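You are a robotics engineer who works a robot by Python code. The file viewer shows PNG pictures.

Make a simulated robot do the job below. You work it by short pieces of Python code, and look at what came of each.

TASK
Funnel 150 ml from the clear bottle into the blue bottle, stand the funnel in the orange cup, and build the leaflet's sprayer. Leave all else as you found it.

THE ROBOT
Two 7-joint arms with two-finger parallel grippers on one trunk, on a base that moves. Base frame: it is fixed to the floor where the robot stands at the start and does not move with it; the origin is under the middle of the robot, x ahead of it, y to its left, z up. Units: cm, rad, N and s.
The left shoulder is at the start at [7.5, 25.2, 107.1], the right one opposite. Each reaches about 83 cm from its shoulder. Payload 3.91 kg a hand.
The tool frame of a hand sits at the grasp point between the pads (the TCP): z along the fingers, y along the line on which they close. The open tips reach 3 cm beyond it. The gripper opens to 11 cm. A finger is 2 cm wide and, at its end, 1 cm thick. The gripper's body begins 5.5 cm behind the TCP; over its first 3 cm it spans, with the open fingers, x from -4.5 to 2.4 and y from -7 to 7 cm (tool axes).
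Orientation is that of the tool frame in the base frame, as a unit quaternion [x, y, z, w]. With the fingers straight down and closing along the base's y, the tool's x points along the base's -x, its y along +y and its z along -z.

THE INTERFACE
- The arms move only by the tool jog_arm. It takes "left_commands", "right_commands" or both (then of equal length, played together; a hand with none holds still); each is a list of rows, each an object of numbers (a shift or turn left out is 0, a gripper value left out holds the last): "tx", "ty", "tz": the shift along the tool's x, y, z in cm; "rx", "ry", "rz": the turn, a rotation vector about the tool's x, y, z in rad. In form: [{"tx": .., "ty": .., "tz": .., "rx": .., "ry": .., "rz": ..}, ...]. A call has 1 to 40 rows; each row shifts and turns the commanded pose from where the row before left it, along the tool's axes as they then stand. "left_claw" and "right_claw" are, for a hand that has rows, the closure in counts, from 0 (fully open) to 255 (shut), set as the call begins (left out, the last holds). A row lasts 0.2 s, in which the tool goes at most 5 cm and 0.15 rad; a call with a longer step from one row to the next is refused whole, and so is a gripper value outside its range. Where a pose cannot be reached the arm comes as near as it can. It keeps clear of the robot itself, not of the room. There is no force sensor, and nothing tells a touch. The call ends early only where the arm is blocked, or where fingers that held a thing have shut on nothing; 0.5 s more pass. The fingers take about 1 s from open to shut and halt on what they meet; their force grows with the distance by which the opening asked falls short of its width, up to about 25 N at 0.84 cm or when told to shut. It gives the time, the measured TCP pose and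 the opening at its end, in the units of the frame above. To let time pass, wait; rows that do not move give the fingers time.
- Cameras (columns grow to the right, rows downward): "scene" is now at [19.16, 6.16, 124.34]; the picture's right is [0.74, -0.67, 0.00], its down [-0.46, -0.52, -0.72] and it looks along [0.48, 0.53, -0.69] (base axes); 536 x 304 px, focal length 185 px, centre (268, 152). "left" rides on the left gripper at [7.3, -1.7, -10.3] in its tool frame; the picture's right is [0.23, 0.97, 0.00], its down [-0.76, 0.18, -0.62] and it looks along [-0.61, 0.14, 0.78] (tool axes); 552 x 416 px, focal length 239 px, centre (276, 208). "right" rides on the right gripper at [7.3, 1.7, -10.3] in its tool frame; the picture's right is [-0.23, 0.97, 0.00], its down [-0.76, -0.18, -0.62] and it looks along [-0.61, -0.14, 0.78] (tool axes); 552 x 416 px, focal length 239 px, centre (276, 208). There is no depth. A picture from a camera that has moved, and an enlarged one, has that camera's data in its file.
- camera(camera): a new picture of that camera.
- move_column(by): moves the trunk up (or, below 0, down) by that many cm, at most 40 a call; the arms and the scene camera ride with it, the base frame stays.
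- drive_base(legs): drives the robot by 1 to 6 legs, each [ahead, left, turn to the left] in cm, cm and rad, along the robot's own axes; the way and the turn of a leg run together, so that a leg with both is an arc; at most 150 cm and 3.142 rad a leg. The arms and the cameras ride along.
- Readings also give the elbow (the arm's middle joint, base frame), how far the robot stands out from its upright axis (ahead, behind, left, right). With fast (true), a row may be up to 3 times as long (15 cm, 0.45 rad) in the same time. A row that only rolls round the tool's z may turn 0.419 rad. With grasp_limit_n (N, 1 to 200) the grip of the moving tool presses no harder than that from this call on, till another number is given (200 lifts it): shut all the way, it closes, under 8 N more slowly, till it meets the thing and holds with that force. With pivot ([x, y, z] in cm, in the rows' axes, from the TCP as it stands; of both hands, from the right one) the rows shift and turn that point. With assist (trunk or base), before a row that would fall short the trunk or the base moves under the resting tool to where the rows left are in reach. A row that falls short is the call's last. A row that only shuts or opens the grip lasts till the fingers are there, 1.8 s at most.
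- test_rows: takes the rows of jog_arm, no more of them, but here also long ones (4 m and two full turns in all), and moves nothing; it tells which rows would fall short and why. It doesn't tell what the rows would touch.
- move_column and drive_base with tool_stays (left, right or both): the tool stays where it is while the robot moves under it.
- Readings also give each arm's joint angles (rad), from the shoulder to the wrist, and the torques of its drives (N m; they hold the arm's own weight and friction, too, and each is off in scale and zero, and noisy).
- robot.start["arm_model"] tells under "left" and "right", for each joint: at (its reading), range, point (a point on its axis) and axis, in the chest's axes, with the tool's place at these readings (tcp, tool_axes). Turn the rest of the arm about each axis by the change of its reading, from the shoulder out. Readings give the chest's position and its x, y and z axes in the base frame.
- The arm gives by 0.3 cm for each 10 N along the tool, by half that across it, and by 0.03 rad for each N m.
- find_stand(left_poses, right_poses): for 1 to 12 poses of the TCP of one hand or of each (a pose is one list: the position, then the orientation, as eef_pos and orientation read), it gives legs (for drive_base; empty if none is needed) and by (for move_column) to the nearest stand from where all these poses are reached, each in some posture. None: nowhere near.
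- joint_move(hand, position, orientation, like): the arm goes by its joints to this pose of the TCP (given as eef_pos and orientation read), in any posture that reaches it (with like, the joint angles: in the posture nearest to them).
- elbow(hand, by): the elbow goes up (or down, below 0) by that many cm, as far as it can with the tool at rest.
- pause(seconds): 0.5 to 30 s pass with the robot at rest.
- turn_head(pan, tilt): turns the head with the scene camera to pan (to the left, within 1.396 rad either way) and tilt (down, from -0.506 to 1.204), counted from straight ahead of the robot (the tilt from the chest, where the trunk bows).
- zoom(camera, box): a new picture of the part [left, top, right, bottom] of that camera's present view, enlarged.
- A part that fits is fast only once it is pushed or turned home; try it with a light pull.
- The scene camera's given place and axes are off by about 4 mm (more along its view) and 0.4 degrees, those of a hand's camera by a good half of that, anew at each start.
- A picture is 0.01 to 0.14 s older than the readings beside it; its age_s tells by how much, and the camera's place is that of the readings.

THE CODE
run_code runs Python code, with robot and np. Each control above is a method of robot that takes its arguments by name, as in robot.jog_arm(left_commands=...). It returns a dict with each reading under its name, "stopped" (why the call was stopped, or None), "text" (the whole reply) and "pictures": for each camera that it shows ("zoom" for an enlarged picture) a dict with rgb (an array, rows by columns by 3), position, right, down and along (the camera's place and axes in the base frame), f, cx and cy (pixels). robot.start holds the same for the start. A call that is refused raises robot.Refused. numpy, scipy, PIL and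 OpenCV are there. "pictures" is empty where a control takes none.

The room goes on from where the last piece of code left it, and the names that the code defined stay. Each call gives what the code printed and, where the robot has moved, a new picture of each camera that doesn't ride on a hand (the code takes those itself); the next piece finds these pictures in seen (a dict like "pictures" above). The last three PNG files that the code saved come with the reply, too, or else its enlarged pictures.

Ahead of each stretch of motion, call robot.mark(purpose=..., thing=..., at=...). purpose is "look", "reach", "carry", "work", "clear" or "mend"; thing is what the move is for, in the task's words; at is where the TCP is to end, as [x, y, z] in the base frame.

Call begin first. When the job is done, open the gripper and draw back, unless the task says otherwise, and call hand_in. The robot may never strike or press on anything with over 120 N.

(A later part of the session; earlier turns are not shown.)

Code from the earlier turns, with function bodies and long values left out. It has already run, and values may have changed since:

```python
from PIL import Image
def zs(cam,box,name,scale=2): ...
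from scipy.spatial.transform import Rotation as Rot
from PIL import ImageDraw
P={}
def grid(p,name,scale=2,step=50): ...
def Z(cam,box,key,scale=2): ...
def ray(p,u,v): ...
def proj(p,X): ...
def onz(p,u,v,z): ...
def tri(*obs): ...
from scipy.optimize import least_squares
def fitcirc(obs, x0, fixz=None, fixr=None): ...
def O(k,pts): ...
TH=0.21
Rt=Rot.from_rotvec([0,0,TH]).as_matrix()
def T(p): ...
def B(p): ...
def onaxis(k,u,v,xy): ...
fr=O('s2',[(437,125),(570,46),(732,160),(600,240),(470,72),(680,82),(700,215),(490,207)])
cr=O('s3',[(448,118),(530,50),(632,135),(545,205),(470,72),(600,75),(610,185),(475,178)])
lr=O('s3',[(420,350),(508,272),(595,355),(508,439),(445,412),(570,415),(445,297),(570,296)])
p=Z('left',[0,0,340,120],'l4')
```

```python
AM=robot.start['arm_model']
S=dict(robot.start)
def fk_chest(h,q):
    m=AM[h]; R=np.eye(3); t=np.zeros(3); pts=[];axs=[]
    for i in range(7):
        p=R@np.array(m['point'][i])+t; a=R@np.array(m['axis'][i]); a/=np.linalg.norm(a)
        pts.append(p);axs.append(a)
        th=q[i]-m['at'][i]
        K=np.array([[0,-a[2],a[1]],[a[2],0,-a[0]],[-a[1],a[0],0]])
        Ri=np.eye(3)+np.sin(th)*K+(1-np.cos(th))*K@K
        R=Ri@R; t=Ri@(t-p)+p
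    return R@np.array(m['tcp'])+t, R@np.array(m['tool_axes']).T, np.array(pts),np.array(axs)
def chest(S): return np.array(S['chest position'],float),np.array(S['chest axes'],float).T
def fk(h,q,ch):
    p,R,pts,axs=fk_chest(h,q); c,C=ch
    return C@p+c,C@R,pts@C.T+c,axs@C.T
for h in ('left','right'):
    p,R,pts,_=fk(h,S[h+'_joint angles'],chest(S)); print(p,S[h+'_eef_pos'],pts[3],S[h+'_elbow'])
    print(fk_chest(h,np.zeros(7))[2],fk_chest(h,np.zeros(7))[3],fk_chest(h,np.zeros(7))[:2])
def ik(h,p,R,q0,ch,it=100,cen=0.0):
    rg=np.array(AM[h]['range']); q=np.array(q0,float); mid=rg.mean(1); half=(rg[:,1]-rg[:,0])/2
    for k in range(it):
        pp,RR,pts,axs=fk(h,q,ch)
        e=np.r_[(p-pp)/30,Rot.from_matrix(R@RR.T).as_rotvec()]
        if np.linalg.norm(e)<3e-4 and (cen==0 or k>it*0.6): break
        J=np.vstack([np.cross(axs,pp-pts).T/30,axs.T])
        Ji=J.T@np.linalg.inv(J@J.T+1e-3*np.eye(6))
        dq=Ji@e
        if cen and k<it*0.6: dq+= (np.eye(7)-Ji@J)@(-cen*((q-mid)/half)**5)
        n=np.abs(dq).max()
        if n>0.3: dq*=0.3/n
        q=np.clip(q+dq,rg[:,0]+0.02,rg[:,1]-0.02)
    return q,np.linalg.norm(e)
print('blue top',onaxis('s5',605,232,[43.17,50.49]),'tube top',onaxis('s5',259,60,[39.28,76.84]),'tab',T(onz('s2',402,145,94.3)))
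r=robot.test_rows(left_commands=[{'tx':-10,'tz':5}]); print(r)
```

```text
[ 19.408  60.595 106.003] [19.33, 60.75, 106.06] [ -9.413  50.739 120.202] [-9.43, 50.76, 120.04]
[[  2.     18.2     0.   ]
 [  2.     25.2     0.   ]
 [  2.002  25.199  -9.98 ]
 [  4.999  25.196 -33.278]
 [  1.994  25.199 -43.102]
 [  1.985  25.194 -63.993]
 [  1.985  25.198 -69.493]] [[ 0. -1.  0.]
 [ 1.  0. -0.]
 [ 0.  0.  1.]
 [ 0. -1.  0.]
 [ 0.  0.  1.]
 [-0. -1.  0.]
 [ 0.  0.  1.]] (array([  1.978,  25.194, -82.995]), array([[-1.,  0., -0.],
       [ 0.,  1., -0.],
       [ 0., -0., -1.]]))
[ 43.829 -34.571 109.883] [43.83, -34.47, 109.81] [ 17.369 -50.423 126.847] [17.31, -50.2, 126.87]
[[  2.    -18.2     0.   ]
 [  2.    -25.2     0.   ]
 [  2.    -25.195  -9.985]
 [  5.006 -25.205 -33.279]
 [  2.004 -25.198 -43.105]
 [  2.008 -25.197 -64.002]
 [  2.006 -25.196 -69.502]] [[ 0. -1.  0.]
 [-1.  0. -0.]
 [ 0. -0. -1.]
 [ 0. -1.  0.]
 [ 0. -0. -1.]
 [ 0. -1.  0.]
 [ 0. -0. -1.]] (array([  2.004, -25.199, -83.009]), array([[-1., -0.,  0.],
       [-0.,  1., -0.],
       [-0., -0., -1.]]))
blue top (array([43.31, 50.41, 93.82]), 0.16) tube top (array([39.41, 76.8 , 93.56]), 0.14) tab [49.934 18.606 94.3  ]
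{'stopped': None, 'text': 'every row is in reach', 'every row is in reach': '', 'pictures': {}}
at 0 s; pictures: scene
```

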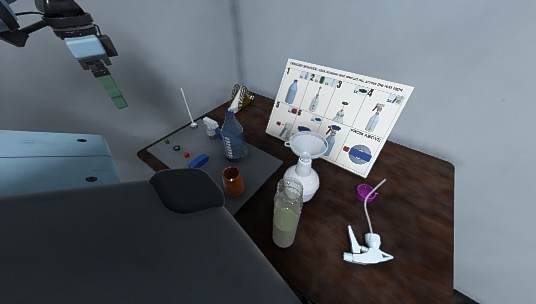

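```python
def ori(az,pitch,roll=0):
    # table-frame degrees -> base-frame matrix ; roll 0 = camera below / behind
    a=np.radians(az);p=np.radians(pitch)
    z=np.array([np.cos(p)*np.cos(a),np.cos(p)*np.sin(a),-np.sin(p)])
    y=np.array([-np.sin(a),np.cos(a),0]); x=np.cross(y,z)
    return Rt@np.stack([x,y,z],1)@Rot.from_rotvec([0,0,np.radians(roll)]).as_matrix()
c0,C0=chest(robot.start)
def chest_at(X,Y,hd):
    Rz=Rot.from_rotvec([0,0,hd+TH]).as_matrix()
    return B([X,Y,0])+Rz@c0, Rz@C0
def Rax(a,t): return Rot.from_rotvec(np.array(a,float)*t).as_matrix()
def allik(h,p,R,ch,n=72):
    c,C=ch; sg=1 if h=='left' else -1
    p=C.T@(p-c); R=C.T@R
    sh=np.array([2,25.2*sg,0]); w=p-19.0*R[:,2]-sh; d=np.linalg.norm(w)
    l1=np.hypot(3,33.28); l2=np.hypot(3,30.72)
    cc=(d*d-l1*l1-l2*l2)/(2*l1*l2)
    if abs(cc)>1: return []
    q4=np.arccos(cc)+np.arctan(3/33.28)+np.arctan(3/30.72)
    R4=Rax([0,-1,0],q4); e0=np.array([3,0,-33.28]); w0=e0+R4@np.array([-3,0,-30.72])
    Ra=Rot.align_vectors([w],[w0])[0].as_matrix()
    rg=np.array(AM[h]['range']); out=[]
    for ps in np.linspace(0,2*np.pi,n,endpoint=False):
        R3=Rax(w/d,ps)@Ra
        a,b,g=Rot.from_matrix(R3).as_euler('YXZ')
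        Rw=(R3@R4).T@R@np.diag([-1,1,-1])
        a5,b6,g7=Rot.from_matrix(Rw).as_euler('ZYZ')
        for (a_,b_,g_) in ((a,b,g),(a+np.pi,np.pi-b,g+np.pi)):
            for (x,y,z) in ((a5,b6,g7),(a5+np.pi,-b6,g7+np.pi)):
                q=np.array([-a_,sg*b_,sg*g_,q4,sg*x,-y,sg*z]); q=(q+np.pi)%(2*np.pi)-np.pi
                mg=np.minimum(q-rg[:,0],rg[:,1]-q).min()
                if mg>0: out.append((mg,q,T(C@(sh+R3@e0)+c)))
    return sorted(out,key=lambda o:-o[0])
s=allik('left',np.array(S['left_eef_pos']),Rot.from_quat(S['left_orientation']).as_matrix(),chest(S))
print(min(s,key=lambda o:np.linalg.norm(o[1]-S['left_joint angles'])))
keys=[('left','funnel',[53.4,14,96],(0,90,0)),('left','funnel hi',[52.7,40.4,107],(0,90,0)),('left','cup',[41,30,89],(0,90,0)),
('left','strainer',[41.2,66.8,78.6],(0,90,0)),('left','tubetop',[54.4,66.9,99],(0,90,0)),
('left','tube side up',[54.4,66.9,81],(20,0,180)),('left','tube ins dn',[52.7,40.4,110],(-10,0,0)),('left','tube ins dn2',[52.7,40.4,96],(-10,0,0)),
('left','head',[52.7,40.4,102],(0,90,0)),('left','nozzle',[46,40.4,99],(0,0,90)),
('right','funnel',[53.4,14,96],(45,90,0)),('right','funnel hi',[52.7,40.4,107],(45,90,0)),
('right','clear up',[38.1,10.2,85],(70,0,180)),('right','clear dn',[38.1,10.2,88],(70,0,0)),('right','pour up',[57,30,102],(35,0,95)),('right','pour dn',[57,30,102],(35,0,-85)),('right','hold',[52.7,39,84],(60,30,0))]
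for st in [(0,15,0.25),(-2,20,0.15),(-5,20,0.3)]:
    ch=chest_at(*st); print(st)
    for h,n,p,o in keys:
        s=allik(h,B(p),ori(*o),ch)
        print('  ',h,n,len(s),(round(s[0][0],2),s[0][1].round(2),s[0][2].round(0)) if s else None)
```

```text
(np.float64(0.23048057175258174), array([ 1.559,  2.335, -0.859,  1.925,  2.024, -1.687, -0.246]), array([  1.347,  51.567, 120.23 ]))
(0, 15, 0.25)
   left funnel 40 (np.float64(0.14), array([ 2.32, -0.26, -1.6 ,  0.97,  1.77, -1.61,  0.98]), array([ 34.,  38., 113.]))
   left funnel hi 30 (np.float64(0.33), array([ 2.6 ,  0.35, -1.76,  1.28, -1.14,  1.68, -2.48]), array([ 27.,  57., 121.]))
   left cup 38 (np.float64(0.58), array([ 2.35,  0.37, -1.79,  1.93,  1.72, -1.37,  1.27]), array([ 29.,  58., 114.]))
   left strainer 75 (np.float64(0.7), array([ 2.08,  1.08, -1.8 ,  1.62,  1.54, -1.31,  0.3 ]), array([ 12.,  73., 106.]))
   left tubetop 65 (np.float64(0.44), array([ 2.53,  0.58, -2.1 ,  0.91,  2.01, -1.56, -0.02]), array([ 24.,  64., 117.]))
   left tube side up 86 (np.float64(0.87), array([ 0.76,  0.51, -0.23,  1.64, -0.62, -0.37, -2.  ]), array([ 6., 59., 79.]))
   left tube ins dn 45 (np.float64(0.26), array([ 1.15, -0.11, -0.14,  2.25,  0.26, -1.29, -0.08]), array([22., 43., 81.]))
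   left tube ins dn2 65 (np.float64(0.33), array([ 0.76, -0.07, -0.15,  2.19,  0.34, -0.87, -0.26]), array([11., 41., 75.]))
   left head 34 (np.float64(0.42), array([ 2.54,  0.38, -1.8 ,  1.37,  1.96, -1.59,  0.7 ]), array([ 27.,  58., 119.]))
   left nozzle 50 (np.float64(0.05), array([ 0.63, -0.19, -0.21,  2.46,  0.03, -1.01, -1.76]), array([ 8., 36., 75.]))
   right funnel 36 (np.float64(0.48), array([ 2.49,  0.56, -1.82,  1.74,  1.87, -1.48,  0.59]), array([ 45., -15., 117.]))
   right funnel hi 0 None
   right clear up 73 (np.float64(0.1), array([ 0.09,  0.08,  0.14,  2.41,  1.48, -1.06,  2.02]), array([  3., -13.,  76.]))
   right clear dn 74 (np.float64(0.02), array([ 0.13,  0.08,  0.15,  2.49,  1.43, -1.08, -0.99]), array([  4., -13.,  76.]))
   right pour up 31 (np.float64(0.48), array([ 1.32,  0.21, -0.87,  2.03, -0.23, -1.08,  2.46]), array([38., -6., 85.]))
   right pour dn 34 (np.float64(0.48), array([ 2.4 ,  0.35, -2.03,  2.03, -0.06, -1.27,  0.54]), array([ 46.,  -9., 115.]))
   right hold 49 (np.float64(0.68), array([ 1.76,  0.28, -1.55,  1.7 ,  0.4 , -0.77,  1.  ]), array([45., -6., 96.]))
(-2, 20, 0.15)
   left funnel 36 (np.float64(0.09), array([ 2.3 , -0.31, -1.58,  0.8 ,  1.74, -1.64,  0.97]), array([ 34.,  38., 112.]))
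   left funnel hi 30 (np.float64(0.33), array([ 2.61,  0.37, -1.78,  1.3 ,  2.01, -1.67,  0.76]), array([ 29.,  59., 122.]))
   left cup 40 (np.float64(0.62), array([ 2.33,  0.34, -1.77,  1.89,  1.72, -1.39,  1.37]), array([ 32.,  59., 113.]))
   left strainer 72 (np.float64(0.71), array([ 2.1 ,  1.15, -1.82,  1.75,  1.51, -1.3 ,  0.46]), array([ 13.,  77., 106.]))
   left tubetop 89 (np.float64(0.41), array([ 2.56,  0.71, -2.05,  1.1 ,  1.94, -1.56,  0.16]), array([ 24.,  69., 117.]))
   left tube side up 83 (np.float64(0.77), array([ 0.66,  0.38, -0.08,  1.74, -0.59, -0.41, -2.2 ]), array([ 6., 59., 77.]))
   left tube ins dn 40 (np.float64(0.24), array([ 1.13, -0.15, -0.17,  2.27,  0.1 , -1.3 , -0.06]), array([23., 44., 81.]))
   left tube ins dn2 62 (np.float64(0.3), array([ 0.75, -0.03, -0.23,  2.21,  0.13, -0.84, -0.07]), array([11., 46., 75.]))
   left head 34 (np.float64(0.42), array([ 2.55,  0.4 , -1.81,  1.39,  1.97, -1.58,  0.79]), array([ 29.,  60., 120.]))
   left nozzle 53 (np.float64(0.05), array([ 0.6 , -0.25, -0.28,  2.46, -0.17, -0.98, -1.7 ]), array([ 7., 38., 75.]))
   right funnel 32 (np.float64(0.5), array([ 2.47,  0.53, -1.82,  1.63,  1.86, -1.49,  0.42]), array([ 40., -14., 117.]))
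   right funnel hi 0 None
   right clear up 72 (np.float64(0.21), array([ 0.23,  0.13,  0.19,  2.3 ,  1.58, -1.17,  2.04]), array([  2., -10.,  75.]))
   right clear dn 75 (np.float64(0.14), array([ 0.27,  0.14,  0.2 ,  2.37,  1.54, -1.19, -0.98]), array([  4., -10.,  75.]))
   right pour up 31 (np.float64(0.52), array([ 1.34,  0.25, -0.86,  1.99, -0.11, -0.96,  2.43]), array([35., -6., 85.]))
   right pour dn 34 (np.float64(0.52), array([ 2.35,  0.4 , -1.99,  1.99, -0.13, -1.11,  0.51]), array([ 42., -10., 113.]))
   right hold 54 (np.float64(0.69), array([ 1.78,  0.29, -1.56,  1.67,  0.5 , -0.67,  0.87]), array([41., -6., 96.]))
(-5, 20, 0.3)
   left funnel 0 None
   left funnel hi 36 (np.float64(0.35), array([ 2.62, -0.02, -1.96,  0.81,  2.19, -1.65,  0.46]), array([ 24.,  52., 122.]))
   left cup 45 (np.float64(0.52), array([ 2.26,  0.12, -1.7 ,  1.6 ,  1.7 , -1.45,  1.17]), array([ 26.,  57., 111.]))
   left strainer 64 (np.float64(0.7), array([ 2.09,  0.8 , -1.81,  1.47,  1.58, -1.31,  0.37]), array([ 12.,  75., 106.]))
   left tubetop 107 (np.float64(0.35), array([ 2.37,  0.2 , -1.99,  0.38,  2.  , -1.66, -0.15]), array([ 25.,  60., 114.]))
   left tube side up 70 (np.float64(1.03), array([ 1.24,  0.66, -1.02,  1.49, -0.79, -0.73, -1.39]), array([ 8., 69., 87.]))
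   left tube ins dn 35 (np.float64(0.5), array([ 1.36,  0.11, -0.55,  2.01,  0.15, -1.08,  0.4 ]), array([19., 56., 86.]))
   left tube ins dn2 48 (np.float64(0.56), array([ 1.05,  0.17, -0.6 ,  1.96, -0.02, -0.73,  0.42]), array([11., 55., 79.]))
   left head 40 (np.float64(0.42), array([ 2.51,  0.04, -1.87,  0.94,  2.05, -1.59,  0.54]), array([ 25.,  54., 119.]))
   left nozzle 47 (np.float64(0.29), array([ 0.81, -0.11, -0.47,  2.23, -0.23, -0.96, -1.41]), array([ 7., 45., 76.]))
   right funnel 52 (np.float64(0.47), array([ 2.5 ,  0.73, -1.86,  1.68,  1.84, -1.51,  0.42]), array([ 40., -14., 116.]))
   right funnel hi 39 (np.float64(0.21), array([ 2.49, -0.19, -1.67,  0.56,  1.91, -1.79,  0.28]), array([ 36.,  16., 118.]))
   right clear up 78 (np.float64(0.21), array([ 0.15,  0.21,  0.33,  2.3 ,  1.69, -1.07,  2.01]), array([  2., -12.,  76.]))
   right clear dn 78 (np.float64(0.14), array([ 0.18,  0.22,  0.36,  2.37,  1.65, -1.08, -1.01]), array([  4., -13.,  76.]))
   right pour up 34 (np.float64(0.46), array([ 1.3 ,  0.42, -0.75,  2.05, -0.09, -0.97,  2.47]), array([35., -6., 86.]))
   right pour dn 39 (np.float64(0.46), array([ 2.43,  0.59, -2.1 ,  2.05, -0.15, -1.12,  0.57]), array([ 42.,  -9., 115.]))
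   right hold 53 (np.float64(0.77), array([ 1.94,  0.48, -1.75,  1.74,  0.41, -0.59,  1.17]), array([ 42.,  -5., 101.]))
at 0 s; pictures: none, as the robot has not moved
```

```python
Z('scene',[0,0,150,115],'g1')
keysA=[('left','funnel',[53.4,14,95],(-45,55,0)),('left','funnel hi',[52.7,40.4,107],(-20,55,0)),('left','cup',[41,30,88],(-35,55,0)),
('left','strainer90',[41.2,66.8,78.6],(10,90,0)),('left','tubetop90',[54.4,66.9,99],(10,90,0)),('left','strainer55',[40,66.8,78.6],(15,55,0)),('left','tubetop55',[53,66.9,98],(15,55,0)),
('left','tube side up',[54.4,66.9,81],(20,10,180)),('left','tube ins dn',[52.7,40.4,110],(-10,-10,0)),('left','tube ins dn2',[52.7,40.4,96],(-10,-10,0)),
('left','gasket',[41.2,60,79],(0,90,0)),('left','gasket on',[52.7,40.4,99],(0,90,0)),
('right','clear up',[38.1,10.2,85],(65,0,180)),('right','clear dn',[38.1,10.2,87],(65,15,0)),('right','pour up',[57,30,102],(35,0,95)),('right','pour dn',[57,30,102],(35,0,-85))]
keysB=[('left','hold',[51,41,83],(-15,15,180)),('left','nozzle pick',[41.1,54.1,79],(20,90,0)),('left','nozzle',[45,42.5,98],(-15,0,90)),('left','shroud',[41.1,47,79],(0,90,0)),('left','shroud on',[52.7,40.4,103],(-15,90,0)),
('right','head pick',[54.2,54.6,85],(90,90,0)),('right','head hi',[52.7,40.4,104],(70,90,0))]
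def ev(st,keys):
    ch=chest_at(*st); print(st)
    for h,n,p,o in keys:
        s=allik(h,B(p),ori(*o),ch,48)
        ym=max([x[2][1] for x in s]) if s else 0
        s=[x for x in s if x[2][1]<66 and x[1][1]<1.5 and x[1][5]<0.3]
        print('  ',h,n,'ymax',round(ym),(round(float(s[0][0]),2),s[0][1].round(2),s[0][2].round(0)) if s else None)
for st in [(-2,10,0.15),(-3,14,0.15)]: ev(st,keysA)
for st in [(0,28,0.45),(0,24,0.6)]: ev(st,keysB)
```

```text
(-2, 10, 0.15)
   left funnel ymax 49 (0.76, array([ 2.21,  0.36, -1.58,  1.72,  1.37, -1.03,  0.51]), array([ 32.,  49., 110.]))
   left funnel hi ymax 63 (0.6, array([ 2.22,  0.88, -1.23,  1.81,  1.47, -1.41,  0.45]), array([ 21.,  63., 110.]))
   left cup ymax 64 (0.17, array([ 1.05,  0.44, -0.43,  2.34,  0.8 , -1.83,  0.19]), array([17., 51., 81.]))
   left strainer90 ymax 68 (0.33, array([ 2.35, -0.07,  2.17,  1.5 , -1.88, -1.02, -1.24]), array([ 34.,  41., 113.]))
   left tubetop90 ymax 59 (0.46, array([ 2.47,  0.07,  2.03,  0.72, -2.16, -1.54, -0.67]), array([ 32.,  46., 117.]))
   left strainer55 ymax 69 (0.59, array([ 0.55,  0.74,  0.27,  1.93,  0.71, -1.4 ,  0.16]), array([ 1., 59., 83.]))
   left tubetop55 ymax 68 (0.52, array([ 1.61,  1.03, -0.61,  1.55,  1.03, -1.49,  0.38]), array([ 15.,  66., 100.]))
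   left tube side up ymax 67 (0.89, array([ 0.79,  0.85, -0.33,  1.62, -0.29, -0.49, -1.94]), array([ 6., 61., 86.]))
   left tube ins dn ymax 67 (0.28, array([ 1.06,  0.08,  0.05,  2.24,  0.46, -1.02, -0.13]), array([20., 42., 80.]))
   left tube ins dn2 ymax 66 (0.39, array([ 0.71,  0.06,  0.05,  2.13,  0.67, -0.62, -0.44]), array([ 9., 39., 75.]))
   left gasket ymax 68 (0.31, array([ 1.28,  1.06, -0.71,  1.69,  1.21, -1.69,  0.28]), array([11., 66., 95.]))
   left gasket on ymax 57 (0.42, array([ 2.48,  0.61, -1.81,  1.43,  1.86, -1.59,  0.64]), array([ 26.,  56., 117.]))
   right clear up ymax -5 (0.19, array([ 0.24, -0.07, -0.1 ,  2.32,  1.18, -1.02,  2.09]), array([  2., -12.,  75.]))
   right clear dn ymax -4 (0.05, array([ 0.37, -0.09, -0.13,  2.46,  0.82, -1.33, -0.7 ]), array([  6., -11.,  74.]))
   right pour up ymax 2 (0.47, array([ 2.42,  0.07, -2.05,  1.72,  0.  , -1.12, -2.51]), array([ 41.,  -9., 116.]))
   right pour dn ymax 2 (0.58, array([ 1.96,  0.17, -1.54,  1.72, -0.15, -1.08,  0.06]), array([ 42., -12., 102.]))
(-3, 14, 0.15)
   left funnel ymax 50 (0.63, array([ 2.24,  0.23, -1.62,  1.61,  1.39, -1.  ,  0.53]), array([ 33.,  50., 111.]))
   left funnel hi ymax 65 (0.63, array([ 2.28,  0.79, -1.31,  1.79,  1.46, -1.38,  0.53]), array([ 22.,  65., 112.]))
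   left cup ymax 65 (0.21, array([ 1.22,  0.49, -0.68,  2.3 ,  0.81, -1.72,  0.38]), array([19., 57., 85.]))
   left strainer90 ymax 72 (0.26, array([ 2.41, -0.15,  2.26,  1.57, -1.92, -0.95, -1.19]), array([ 33.,  42., 115.]))
   left tubetop90 ymax 63 (0.43, array([ 2.52,  0.66, -2.11,  0.83,  1.99, -1.58,  0.11]), array([ 24.,  62., 116.]))
   left strainer55 ymax 73 (0.51, array([ 0.59,  0.66,  0.21,  2.  ,  0.61, -1.47,  0.21]), array([ 2., 61., 81.]))
   left tubetop55 ymax 71 (0.29, array([ 1.47,  0.77, -0.28,  1.62,  0.75, -1.72,  0.32]), array([18., 65., 94.]))
   left tube side up ymax 71 (0.84, array([ 0.81,  0.78, -0.35,  1.67, -0.31, -0.58, -1.99]), array([ 6., 64., 84.]))
   left tube ins dn ymax 69 (0.29, array([ 1.06, -0.04, -0.02,  2.23,  0.34, -1.02, -0.15]), array([20., 41., 80.]))
   left tube ins dn2 ymax 68 (0.4, array([ 0.73,  0.08, -0.1 ,  2.12,  0.43, -0.55, -0.24]), array([ 9., 44., 75.]))
   left gasket ymax 71 (0.15, array([ 2.53, -0.26,  2.42,  1.73, -1.95, -0.83, -1.3 ]), array([ 32.,  38., 118.]))
   left gasket on ymax 58 (0.46, array([ 2.5 ,  0.5 , -1.84,  1.39,  1.91, -1.55,  0.68]), array([ 27.,  58., 118.]))
   right clear up ymax 0 (0.19, array([ 0.25,  0.01,  0.01,  2.32,  1.31, -1.05,  2.09]), array([  1., -11.,  74.]))
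   right clear dn ymax 1 (0.05, array([ 0.38, -0.  , -0.  ,  2.46,  0.97, -1.34, -0.7 ]), array([  6., -10.,  74.]))
   right pour up ymax 5 (0.48, array([ 1.44,  0.12, -0.95,  1.81, -0.19, -0.95,  2.52]), array([35., -7., 87.]))
   right pour dn ymax 5 (0.7, array([ 2.01,  0.29, -1.6 ,  1.81, -0.14, -1.06,  0.12]), array([ 41., -12., 103.]))
(0, 28, 0.45)
   left hold ymax 73 (0.55, array([ 1.09,  0.19, -1.07,  1.87, -0.12, -0.8 , -2.45]), array([11., 65., 79.]))
   left nozzle pick ymax 76 (0.0, array([ 2.65, -0.03, -2.56,  1.73,  2.26, -0.64,  1.02]), array([ 24.,  65., 122.]))
   left nozzle ymax 77 (0.25, array([ 0.77, -0.09, -0.68,  2.26,  0.04, -0.92, -1.53]), array([ 7., 54., 75.]))
   left shroud ymax 72 (0.25, array([ 2.52, -0.03, -2.32,  1.71,  1.99, -0.82,  0.97]), array([ 26.,  65., 118.]))
   left shroud on ymax 58 (0.17, array([ 2.47, -0.23, -1.62,  0.9 ,  1.91, -1.68,  0.43]), array([ 27.,  58., 118.]))
   right head pick ymax 29 (0.44, array([ 2.04,  0.04, -1.52,  1.02,  1.47, -1.57, -0.14]), array([ 47.,  25., 104.]))
   right head hi ymax 12 (0.35, array([ 2.61,  0.45, -1.79,  1.56,  2.01, -1.59,  0.29]), array([ 48.,  10., 121.]))
(0, 24, 0.6)
   left hold ymax 70 (0.59, array([ 1.3 ,  0.18, -1.26,  1.75, -0.02, -0.68, -2.32]), array([10., 65., 83.]))
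   left nozzle pick ymax 72 (0.17, array([ 2.51, -0.02, -2.39,  1.54,  2.13, -0.83,  0.92]), array([ 20.,  65., 118.]))
   left nozzle ymax 75 (0.36, array([ 0.98,  0.03, -0.79,  2.15,  0.17, -0.83, -1.36]), array([ 6., 57., 78.]))
   left shroud ymax 68 (0.41, array([ 2.3 ,  0.01, -2.07,  1.55,  1.78, -1.09,  0.85]), array([ 21.,  66., 112.]))
   left shroud on ymax 0 None
   right head pick ymax 29 (0.56, array([ 2.16,  0.16, -1.74,  1.08,  1.68, -1.44, -0.06]), array([ 49.,  24., 108.]))
   right head hi ymax 12 (0.36, array([ 2.61,  0.57, -1.78,  1.61,  1.98, -1.62,  0.39]), array([ 51.,  10., 120.]))
at 0 s; pictures: g1.png
```

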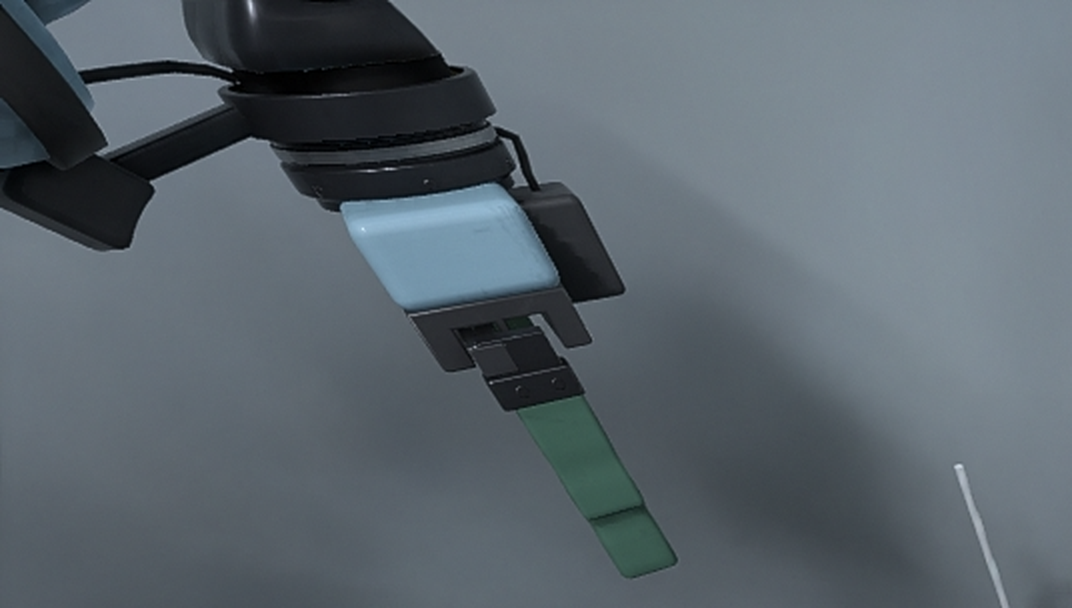

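```python
def pose(h,S_=None):
    S_=S_ or S
    return np.array(S_[h+'_eef_pos'],float),Rot.from_quat(S_[h+'_orientation']).as_matrix()
def ontool(k,u,v,h,axis,val,S_=None):
    p,R=pose(h,S_); o,d=ray(k,u,v); o=R.T@(o-p); d=R.T@d
    return (o+d*(val-o[axis])/d[axis]).round(2)
for n,u,v,y in [('tip1',622,578,-6.5),('tip2',679,565,-6.5),('rail1',445,371,-6.5),('rail2',592,344,-6.5),('box low',625,291,-2),('box hi',563,183,-2),('cam low',120,250,-3.5),('cam out',2,205,-3.5),('cam in',153,183,-3.5),('flange',220,92,0),('flange2',480,75,0)]:
    print(n,ontool('g1',u,v,'left',1,y))
# finger tips in the hand camera
for n,u,v,y in [('a',728,281,-5.5),('b',731,430,-5.5)]: print(n,ontool('l2',u,v,'left',1,y))
for n,u,v,y in [('a',1043,446,5.5),('b',963,592,5.5)]: print(n,ontool('l1',u,v,'left',1,y))
Z('left',[130,115,220,200],'f1');Z('left',[335,160,425,245],'f2')
```

```text
tip1 [ 0.72 -6.5   2.93]
tip2 [-1.31 -6.5   3.12]
rail1 [ 1.86 -6.5  -5.62]
rail2 [-2.49 -6.5  -5.53]
box low [-4.69 -2.   -5.9 ]
box hi [-4.5  -2.   -9.64]
cam low [ 7.31 -3.5  -9.72]
cam out [  8.82  -3.5  -11.13]
cam in [  5.58  -3.5  -11.24]
flange [  2.97   0.   -12.88]
flange2 [ -3.91   0.   -12.74]
a [ 1.53 -5.5   2.03]
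b [-0.32 -5.5   2.12]
a [1.1  5.5  2.91]
b [-0.89  5.5   2.91]
at 0 s; pictures: f1.png, f2.png
```

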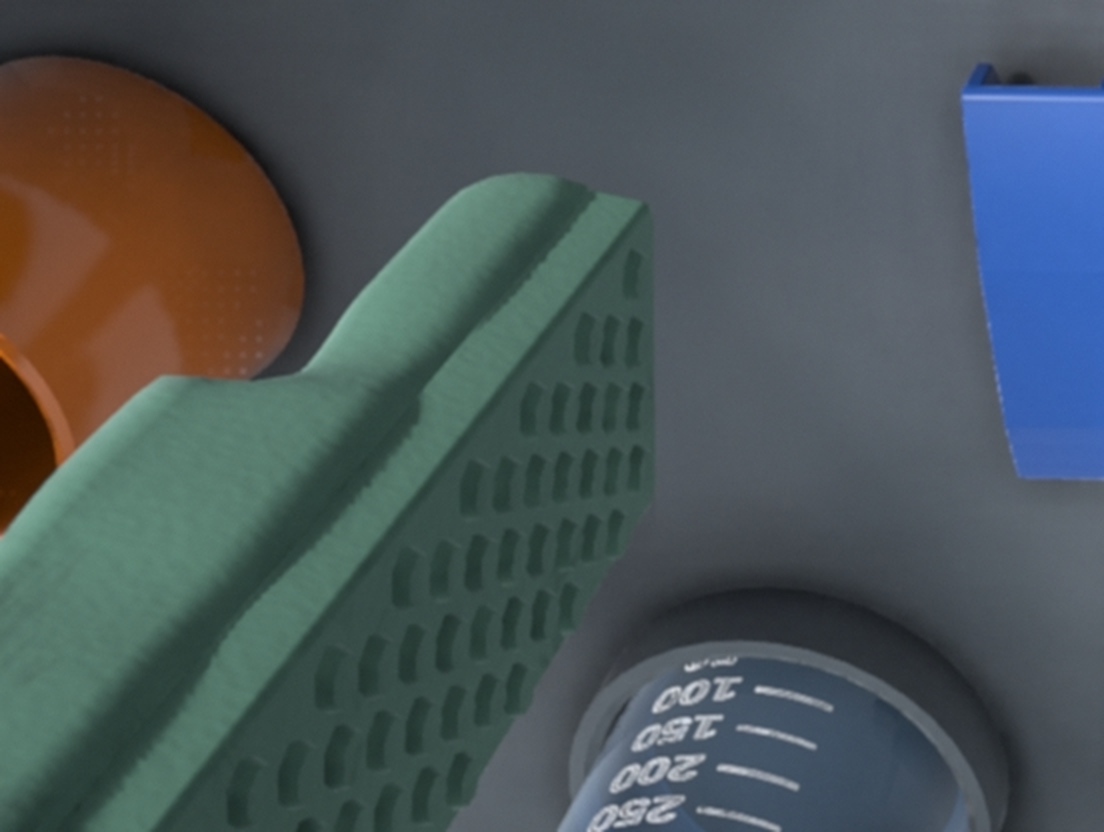

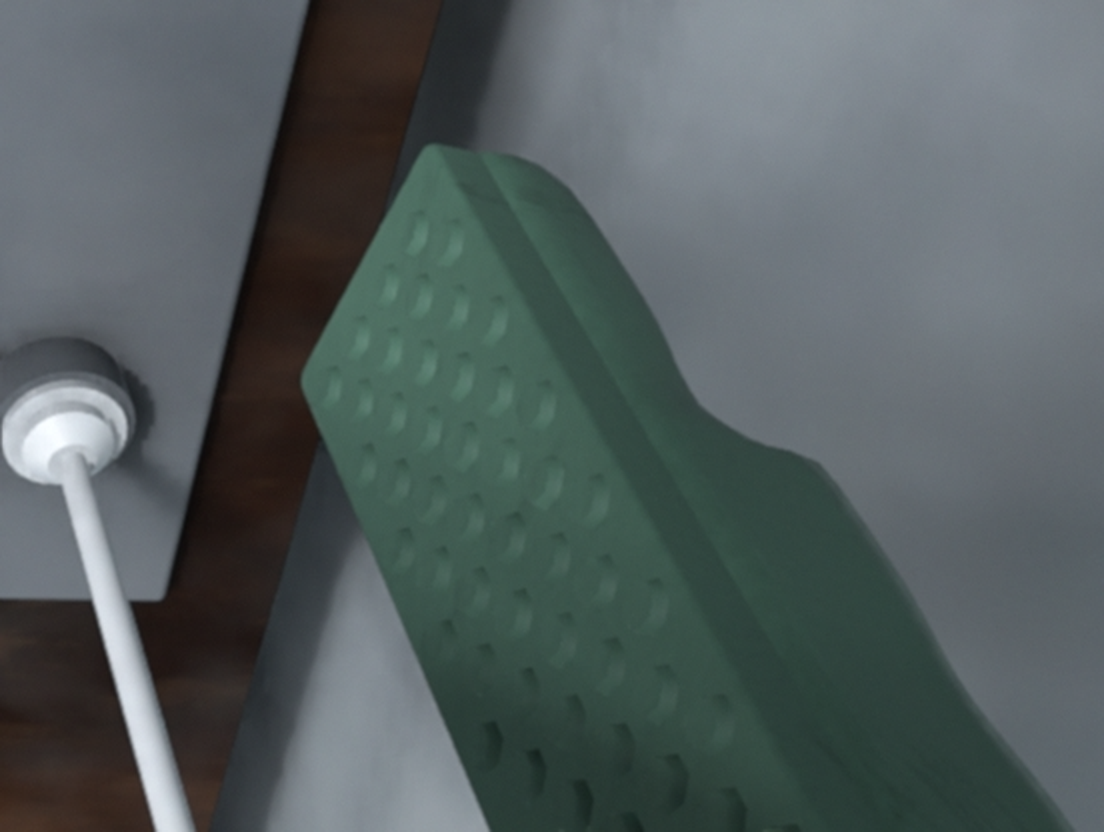

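```python
for k in P: P[k]['S']=dict(S); 
for k in P: P[k]['cam']={'s':'scene','g':'scene','l':'left','f':'left','r':'right'}[k[0]]
stA=(-3,11,0.15)
chA=chest_at(*stA)
pA=B([41,27,107]);RA=ori(-45,65,0)
s=[x for x in allik('left',pA,RA,chA) if x[1][5]<0 and x[1][1]<1.5]
for x in s[:4]: print(x)
qL=s[0][1]
ch0=chest(S)
q0=np.array(S['left_joint angles'])
for t in np.linspace(0,1,11):
    p,R,pts,_=fk('left',q0+(qL-q0)*t,ch0); print(round(t,1),T(p),T(R[:,2]),T(pts[3]))
for az,pit,roll,z in [(70,0,180,85),(80,0,180,85),(90,0,180,85),(80,10,180,85),(80,15,0,87),(90,15,0,87),(90,25,0,87),(100,20,0,87)]:
    s=[x for x in allik('right',B([38.1,10.2,z]),ori(az,pit,roll),chA,24) if x[1][5]<0 and x[1][1]<1.5]
    print(az,pit,roll)
    for x in sorted(s,key=lambda x:x[2][2]): print('    ',round(x[0],2),x[1].round(2),x[2].round())
```

```text
(np.float64(0.4784471187897732), array([ 2.319,  0.681, -1.243,  2.035,  1.719, -1.508,  0.475]), array([ 24.577,  59.535, 113.452]))
(np.float64(0.4784471187897732), array([ 2.409,  0.701, -1.35 ,  2.035,  1.762, -1.433,  0.462]), array([ 23.632,  59.863, 115.446]))
(np.float64(0.46550610521809777), array([ 2.502,  0.712, -1.46 ,  2.035,  1.807, -1.358,  0.445]), array([ 22.659,  60.   , 117.448]))
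(np.float64(0.4228131855723498), array([ 2.235,  0.655, -1.141,  2.035,  1.677, -1.584,  0.485]), array([ 25.486,  59.016, 111.482]))
0.0 [ 31.613  55.218 106.003] [-0.001  0.    -1.   ] [  1.371  51.587 120.202]
0.1 [ 36.032  52.434 102.917] [ 0.031 -0.082 -0.996] [  5.022  54.087 116.655]
0.2 [ 40.386  48.549 100.721] [ 0.056 -0.155 -0.986] [  9.332  55.622 113.468]
0.3 [44.401 43.706 99.462] [ 0.075 -0.217 -0.973] [ 14.129  56.16  110.83 ]
0.4 [47.816 38.076 99.109] [ 0.089 -0.27  -0.959] [ 19.208  55.704 108.886]
0.5 [50.402 31.86  99.564] [ 0.1   -0.311 -0.945] [ 24.341  54.285 107.734]
0.6 [ 51.977  25.269 100.666] [ 0.11  -0.342 -0.933] [ 29.29   51.965 107.417]
0.7 [ 52.419  18.524 102.206] [ 0.121 -0.364 -0.923] [ 33.823  48.831 107.923]
0.8 [ 51.679  11.841 103.943] [ 0.134 -0.378 -0.916] [ 37.72   44.991 109.183]
0.9 [ 49.78    5.428 105.623] [ 0.152 -0.384 -0.911] [ 40.797  40.57  111.079]
1.0 [ 46.818  -0.525 106.994] [ 0.174 -0.385 -0.906] [ 42.906  35.705 113.449]
70 0 180
     0.24 [ 0.31 -0.03 -0.04  2.27  1.28 -1.12  2.08] [  3. -12.  74.]
     0.24 [ 0.34  0.2  -0.17  2.27  1.34 -0.88  2.16] [  5. -19.  75.]
     0.14 [ 0.32 -0.26  0.09  2.27  1.22 -1.35  2.  ] [ 2. -5. 75.]
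     0.24 [ 0.39  0.42 -0.32  2.27  1.37 -0.64  2.24] [  8. -26.  76.]
     0.24 [ 0.5   0.63 -0.5   2.27  1.39 -0.4   2.33] [ 12. -31.  79.]
     0.24 [ 0.67  0.81 -0.74  2.27  1.28 -0.16  2.53] [ 17. -35.  83.]
     0.24 [ 0.96  0.96 -1.09  2.27 -1.11 -0.1  -1.26] [ 22. -37.  88.]
     0.24 [ 1.36  1.01 -1.56  2.27 -1.38 -0.33 -0.89] [ 27. -37.  93.]
     0.24 [ 1.77  0.96 -2.02  2.27 -1.38 -0.57 -0.78] [ 31. -35.  99.]
     0.18 [ 2.06  0.82 -2.38  2.27 -1.35 -0.81 -0.71] [ 35. -32. 104.]
80 0 180
     0.33 [ 0.41 -0.01 -0.01  2.19  1.41 -1.28  2.06] [  6. -13.  74.]
     0.33 [ 0.42  0.22 -0.14  2.19  1.5  -1.04  2.09] [  8. -20.  74.]
     0.17 [ 0.42 -0.23  0.13  2.19  1.31 -1.52  2.01] [ 6. -6. 75.]
     0.33 [ 0.48  0.44 -0.3   2.19  1.61 -0.8   2.1 ] [ 11. -26.  76.]
     0.33 [ 0.57  0.64 -0.48  2.19  1.74 -0.56  2.06] [ 14. -31.  80.]
     0.33 [ 0.75  0.83 -0.74  2.19  1.99 -0.33  1.9 ] [ 18. -35.  84.]
     0.04 [ 1.03  0.96 -1.1   2.19  2.82 -0.16  1.16] [ 23. -37.  89.]
     0.33 [ 1.43  1.02 -1.57  2.19 -2.2  -0.25 -0.02] [ 28. -37.  94.]
     0.33 [ 1.83  0.97 -2.04  2.19 -1.82 -0.47 -0.31] [ 32. -35. 100.]
     0.17 [ 2.12  0.83 -2.4   2.19 -1.65 -0.71 -0.38] [ 35. -32. 105.]
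90 0 180
     0.41 [ 0.5   0.01  0.01  2.09  1.51 -1.44  2.05] [ 10. -13.  74.]
     0.19 [ 0.52 -0.21  0.15  2.09  1.4  -1.67  2.02] [ 9. -6. 74.]
     0.42 [ 0.52  0.23 -0.14  2.09  1.63 -1.21  2.05] [ 11. -20.  75.]
     0.42 [ 0.57  0.44 -0.3   2.09  1.77 -0.97  2.01] [ 14. -26.  77.]
     0.42 [ 0.67  0.64 -0.5   2.09  1.94 -0.75  1.93] [ 17. -31.  80.]
     0.42 [ 0.84  0.82 -0.76  2.09  2.21 -0.54  1.74] [ 21. -34.  84.]
     0.18 [ 1.11  0.95 -1.12  2.09  2.69 -0.39  1.34] [ 25. -36.  90.]
     0.42 [ 1.87  0.95 -2.03  2.09 -2.32 -0.49  0.22] [ 32. -35. 100.]
     0.17 [ 2.15  0.81 -2.39  2.09 -2.01 -0.69 -0.02] [ 36. -32. 105.]
80 10 180
     0.26 [ 0.46 -0.01 -0.01  2.26  1.22 -1.4   2.22] [  8. -12.  74.]
     0.26 [ 0.47  0.21 -0.14  2.26  1.3  -1.17  2.29] [ 10. -19.  74.]
     0.16 [ 0.47 -0.24  0.12  2.26  1.13 -1.63  2.12] [ 7. -5. 75.]
     0.26 [ 0.53  0.44 -0.29  2.26  1.36 -0.93  2.36] [ 12. -26.  77.]
     0.26 [ 0.62  0.65 -0.47  2.26  1.41 -0.69  2.42] [ 16. -31.  80.]
     0.26 [ 0.8   0.84 -0.72  2.26  1.45 -0.45  2.49] [ 20. -35.  85.]
     0.26 [ 1.09  0.98 -1.08  2.26  1.47 -0.21  2.57] [ 24. -37.  90.]
     0.26 [ 1.51  1.04 -1.56  2.26 -1.23 -0.04 -0.92] [ 28. -37.  96.]
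     0.26 [ 1.93  0.99 -2.05  2.26 -1.47 -0.28 -0.58] [ 32. -36. 102.]
     0.15 [ 2.22  0.84 -2.41  2.26 -1.44 -0.52 -0.51] [ 35. -33. 107.]
80 15 0
     0.19 [ 0.53 -0.02 -0.02  2.32  1.13 -1.51 -0.79] [ 10. -12.  74.]
     0.19 [ 0.55  0.21 -0.15  2.32  1.2  -1.28 -0.69] [ 12. -19.  74.]
     0.15 [ 0.53 -0.25  0.1   2.32  1.04 -1.73 -0.91] [ 9. -5. 75.]
     0.19 [ 0.6   0.44 -0.29  2.32  1.25 -1.05 -0.6 ] [ 14. -25.  77.]
     0.19 [ 0.7   0.65 -0.46  2.32  1.28 -0.81 -0.51] [ 18. -31.  81.]
     0.19 [ 0.87  0.84 -0.7   2.32  1.28 -0.58 -0.39] [ 21. -35.  85.]
     0.19 [ 1.16  0.99 -1.06  2.32  1.2  -0.34 -0.21] [ 25. -37.  91.]
     0.19 [ 1.6   1.05 -1.55  2.32  0.67 -0.13  0.42] [ 29. -38.  98.]
     0.19 [ 2.04  1.   -2.05  2.32 -0.96 -0.19  2.15] [ 32. -36. 104.]
     0.14 [ 2.34  0.86 -2.42  2.32 -1.24 -0.41  2.53] [ 35. -33. 110.]
90 15 0
     0.29 [ 0.61 -0.   -0.    2.22  1.27 -1.63 -0.85] [ 13. -12.  74.]
     0.29 [ 0.63  0.22 -0.14  2.22  1.37 -1.4  -0.79] [ 15. -19.  75.]
     0.15 [ 0.63 -0.23  0.13  2.22  1.15 -1.86 -0.93] [13. -5. 75.]
     0.29 [ 0.68  0.44 -0.29  2.22  1.45 -1.16 -0.75] [ 17. -25.  77.]
     0.29 [ 0.78  0.65 -0.47  2.22  1.54 -0.92 -0.73] [ 20. -30.  81.]
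     0.29 [ 0.95  0.84 -0.72  2.22  1.65 -0.67 -0.74] [ 23. -34.  86.]
     0.29 [ 1.24  0.98 -1.08  2.22  1.82 -0.44 -0.81] [ 26. -37.  92.]
     0.29 [ 1.65  1.04 -1.57  2.22  2.23 -0.21 -1.14] [ 30. -37.  98.]
     0.28 [ 2.07  0.98 -2.05  2.22 -2.58 -0.16 -2.53] [ 33. -36. 105.]
90 25 0
     0.22 [ 0.68 -0.03 -0.03  2.26  1.12 -1.79 -0.76] [ 15. -11.  75.]
     0.25 [ 0.7   0.2  -0.16  2.26  1.23 -1.56 -0.66] [ 17. -18.  75.]
     0.01 [ 0.69 -0.26  0.1   2.26  0.99 -2.   -0.89] [14. -4. 76.]
     0.25 [ 0.76  0.42 -0.3   2.26  1.31 -1.33 -0.59] [ 19. -24.  78.]
     0.25 [ 0.86  0.63 -0.48  2.26  1.39 -1.09 -0.53] [ 22. -29.  81.]
     0.25 [ 1.03  0.82 -0.73  2.26  1.45 -0.85 -0.49] [ 25. -34.  87.]
     0.25 [ 1.32  0.96 -1.08  2.26  1.53 -0.61 -0.46] [ 28. -36.  93.]
     0.25 [ 1.72  1.02 -1.54  2.26  1.62 -0.36 -0.46] [ 30. -37.  99.]
     0.25 [ 2.13  0.97 -2.02  2.26  1.92 -0.12 -0.66] [ 33. -35. 106.]
100 20 0
     0.19 [ 0.73 -0.01 -0.01  2.14  1.31 -1.82 -0.86] [ 17. -11.  75.]
     0.37 [ 0.75  0.21 -0.15  2.14  1.43 -1.59 -0.81] [ 18. -18.  76.]
     0.37 [ 0.8   0.42 -0.31  2.14  1.54 -1.35 -0.79] [ 20. -24.  78.]
     0.37 [ 0.9   0.63 -0.5   2.14  1.65 -1.12 -0.8 ] [ 23. -29.  82.]
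     0.37 [ 1.07  0.81 -0.75  2.14  1.79 -0.88 -0.84] [ 26. -33.  87.]
     0.37 [ 1.35  0.94 -1.11  2.14  1.97 -0.66 -0.94] [ 28. -35.  93.]
     0.37 [ 1.73  0.99 -1.56  2.14  2.29 -0.45 -1.18] [ 31. -36.  99.]
     0.19 [ 2.39  0.81 -2.38  2.14 -2.6  -0.36 -2.43] [ 35. -32. 112.]
at 0 s; pictures: none, as the robot has not moved
```

```python
pA=B([40,28,111]);RA=ori(-45,60,0)
s=[x for x in allik('left',pA,RA,chA) if x[1][5]<0 and x[1][1]<1.5]
qL=s[0][1]; print(s[0])
print(min(fk('left',q0+(qL-q0)*t,ch0)[0][2] for t in np.linspace(0,1,21)))
def upd(r,show=True):
    global S
    if 'left_eef_pos' in r:
        S={k:v for k,v in r.items() if k!='pictures'}
    if r.get('stopped'): print('STOPPED:',r['stopped'])
    if show: st()
    return r
def st():
    for h in ('left','right'):
        p,R=pose(h); print(h,'T',T(p).round(2),'z',T(R[:,2]),'x',T(R[:,0]),'w',S[h+'_grip_width'],'q',S[h+'_joint angles'],'elb',T(S[h+'_elbow']).round(0))
def quat(R): return [float(v) for v in Rot.from_matrix(R).as_quat()]
def fl(a): return [float(v) for v in a]
p,R,_,_=fk('left',qL,ch0)
robot.mark(purpose='reach',thing='funnel',at=fl(pA))
r=upd(robot.joint_move(hand='left',position=fl(p),orientation=quat(R),like=fl(qL)))
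print(r['text'])
```

```text
(np.float64(0.4637045252065941), array([ 2.355,  0.731, -1.165,  2.05 ,  1.765, -1.504,  0.467]), array([ 23.083,  60.75 , 114.38 ]))
100.58866925096083
left T [ 46.21   0.71 111.  ] z [ 0.206 -0.45  -0.869] x [-0.362  0.79  -0.495] w 11.01 q [2.316, 0.712, -1.122, 2.046, 1.744, -1.539, 0.478] elb [ 42.  37. 114.]
right T [ 35.67 -42.86 109.8 ] z [ 0.     0.002 -1.   ] x [-0.977  0.212  0.   ] w 10.98 q [0.199, 2.232, 0.651, 1.855, 2.217, -1.574, 0.62] elb [  6. -53. 127.]
time_s: 4.1
left_eef_pos: [45.05, 10.33, 111.0]
left_orientation: [0.434, 0.864, -0.115, 0.229]
left_grip_width: 11.01
left_joint angles: [2.316, 0.712, -1.122, 2.046, 1.744, -1.539, 0.478]
left_joint torques: [15.65, 0.44, 7.38, -2.57, -0.11, 0.56, 0.04]
left_elbow: [33.64, 44.92, 113.53]
right_eef_pos: [43.82, -34.48, 109.8]
right_orientation: [0.002, 1.0, 0.001, 0.0]
right_grip_width: 10.98
right_joint angles: [0.199, 2.232, 0.651, 1.855, 2.217, -1.574, 0.62]
right_joint torques: [11.3, 7.32, 6.75, -4.37, 0.08, 0.06, -0.04]
right_elbow: [17.25, -50.32, 126.83]
trunk travel left (down, up): [-33.5, 17.9]
robot x, y, heading: [0.21, -0.4, 0.002]
stands out: [51.7, 30.9, 52.3, 58.5]
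chest position: [5.93, 0.06, 108.34]
chest axes: [[0.8514, 0.0, -0.5245], [0.0, 1.0, 0.0], [0.5245, 0.0, 0.8514]]
head pan, tilt: [0.838, 0.768]
at 4 s; pictures: scene
```

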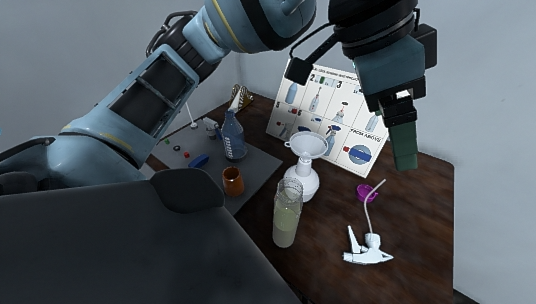

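```python
def Z(cam,box,key,scale=2,save=True,gamma=None):
    r=robot.zoom(camera=cam,box=[float(b) for b in box]) if box is not None else robot.camera(camera=cam)
    p=r['pictures']['zoom' if box is not None else cam]
    p['s']=scale;p['cam']=cam;p['S']=dict(S)
    P[key]=p
    if save: show(key,gamma=gamma)
    return p
def img(key,gamma=None):
    p=P[key]; a=p['rgb']
    if gamma: a=np.clip((a/255.)**gamma*255,0,255).astype('uint8')
    im=Image.fromarray(a)
    return im.resize((int(im.width*p['s']),int(im.height*p['s'])),Image.LANCZOS)
def show(key,pts=(),gamma=None,name=None):
    im=img(key,gamma); d=ImageDraw.Draw(im)
    for X in pts:
        for u,v in np.atleast_2d(proj(key,X)): d.ellipse([u-1.2,v-1.2,u+1.2,v+1.2],fill=(255,0,0))
    im.save((name or key)+'.png')
def ZA(cam,X,key,zoom=6,**kw):
    p=robot.camera(camera=cam)['pictures'][cam]
    u,v=proj(p,X); H,W=p['rgb'].shape[:2]; w=W/zoom/2;h=H/zoom/2
    u=min(max(u,w),W-w); v=min(max(v,h),H-h)
    return Z(cam,[u-w,v-h,u+w,v+h],key,**kw)
Z('left',None,'l5')
p,R=pose('left')
ZA('scene',p+R@[0,0,2],'g2',3)
```

```text
at 4 s; pictures: l5.png, g2.png
```

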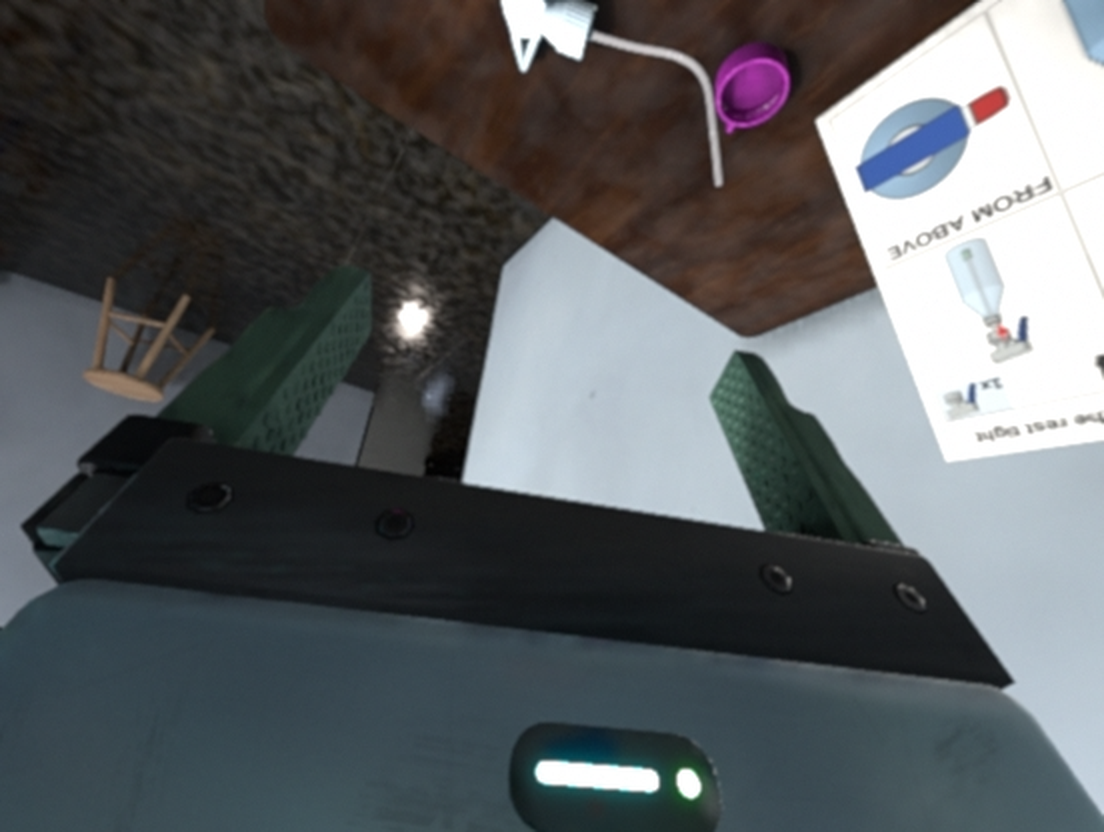

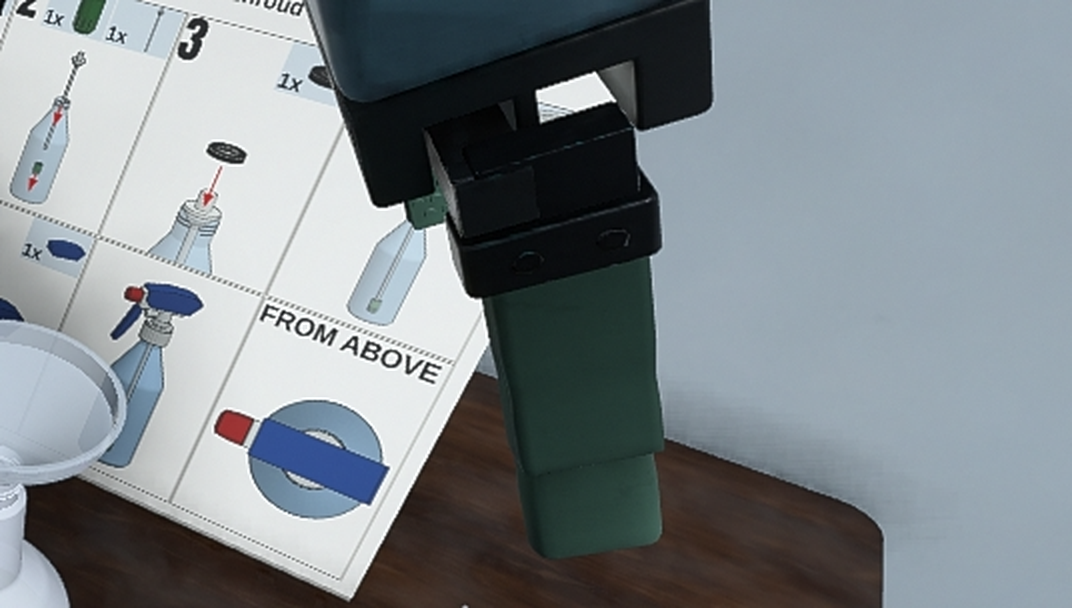

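```python
robot.mark(purpose='reach',thing='funnel',at=fl(pA))
r=upd(robot.drive_base(legs=[[-3.8,10.7,0.36]]))
print(r['text'])
robot.mark(purpose='look',thing='blue bottle',at=fl(pose('left')[0]))
r=upd(robot.turn_head(pan=0.35,tilt=0.45),False)
print(r['head pan, tilt'])
p=Z('scene',None,'s6');print(T(p['position']),T(p['along']))
Z('left',None,'l6')
```

```text
left T [ 39.5   27.53 110.92] z [ 0.357 -0.352 -0.866] x [-0.613  0.611 -0.501] w 11.01 q [2.314, 0.716, -1.121, 2.051, 1.74, -1.536, 0.478] elb [ 23.  60. 114.]
right T [ 44.89 -17.01 109.93] z [ 0.  0. -1.] x [-0.989 -0.145  0.   ] w 10.98 q [0.199, 2.232, 0.651, 1.855, 2.217, -1.574, 0.62] elb [ 21. -37. 127.]
time_s: 6.0
left_eef_pos: [32.89, 35.16, 110.92]
left_orientation: [0.273, 0.926, -0.072, 0.249]
left_grip_width: 11.01
left_joint angles: [2.314, 0.716, -1.121, 2.051, 1.74, -1.536, 0.478]
left_joint torques: [15.67, 0.41, 7.32, -2.44, -0.1, 0.49, 0.06]
left_elbow: [10.17, 63.41, 113.74]
right_eef_pos: [47.45, -7.28, 109.93]
right_orientation: [-0.177, 0.984, 0.0, 0.0]
right_grip_width: 10.98
right_joint angles: [0.199, 2.232, 0.651, 1.855, 2.217, -1.574, 0.62]
right_joint torques: [11.38, 7.57, 6.79, -4.24, 0.05, 0.07, 0.01]
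right_elbow: [28.38, -31.58, 126.95]
trunk travel left (down, up): [-33.6, 17.9]
robot x, y, heading: [-5.71, 9.5, 0.358]
stands out: [51.7, 30.9, 52.5, 58.4]
chest position: [-0.15, 11.68, 108.24]
chest axes: [[0.7973, 0.2988, -0.5244], [-0.3511, 0.9363, -0.0004], [0.4909, 0.1845, 0.8515]]
head pan, tilt: [0.838, 0.768]
[0.349, 0.449]
[ 18.099  17.082 127.24 ] [ 0.791  0.431 -0.434]
at 7 s; pictures: scene, s6.png, l6.png
```

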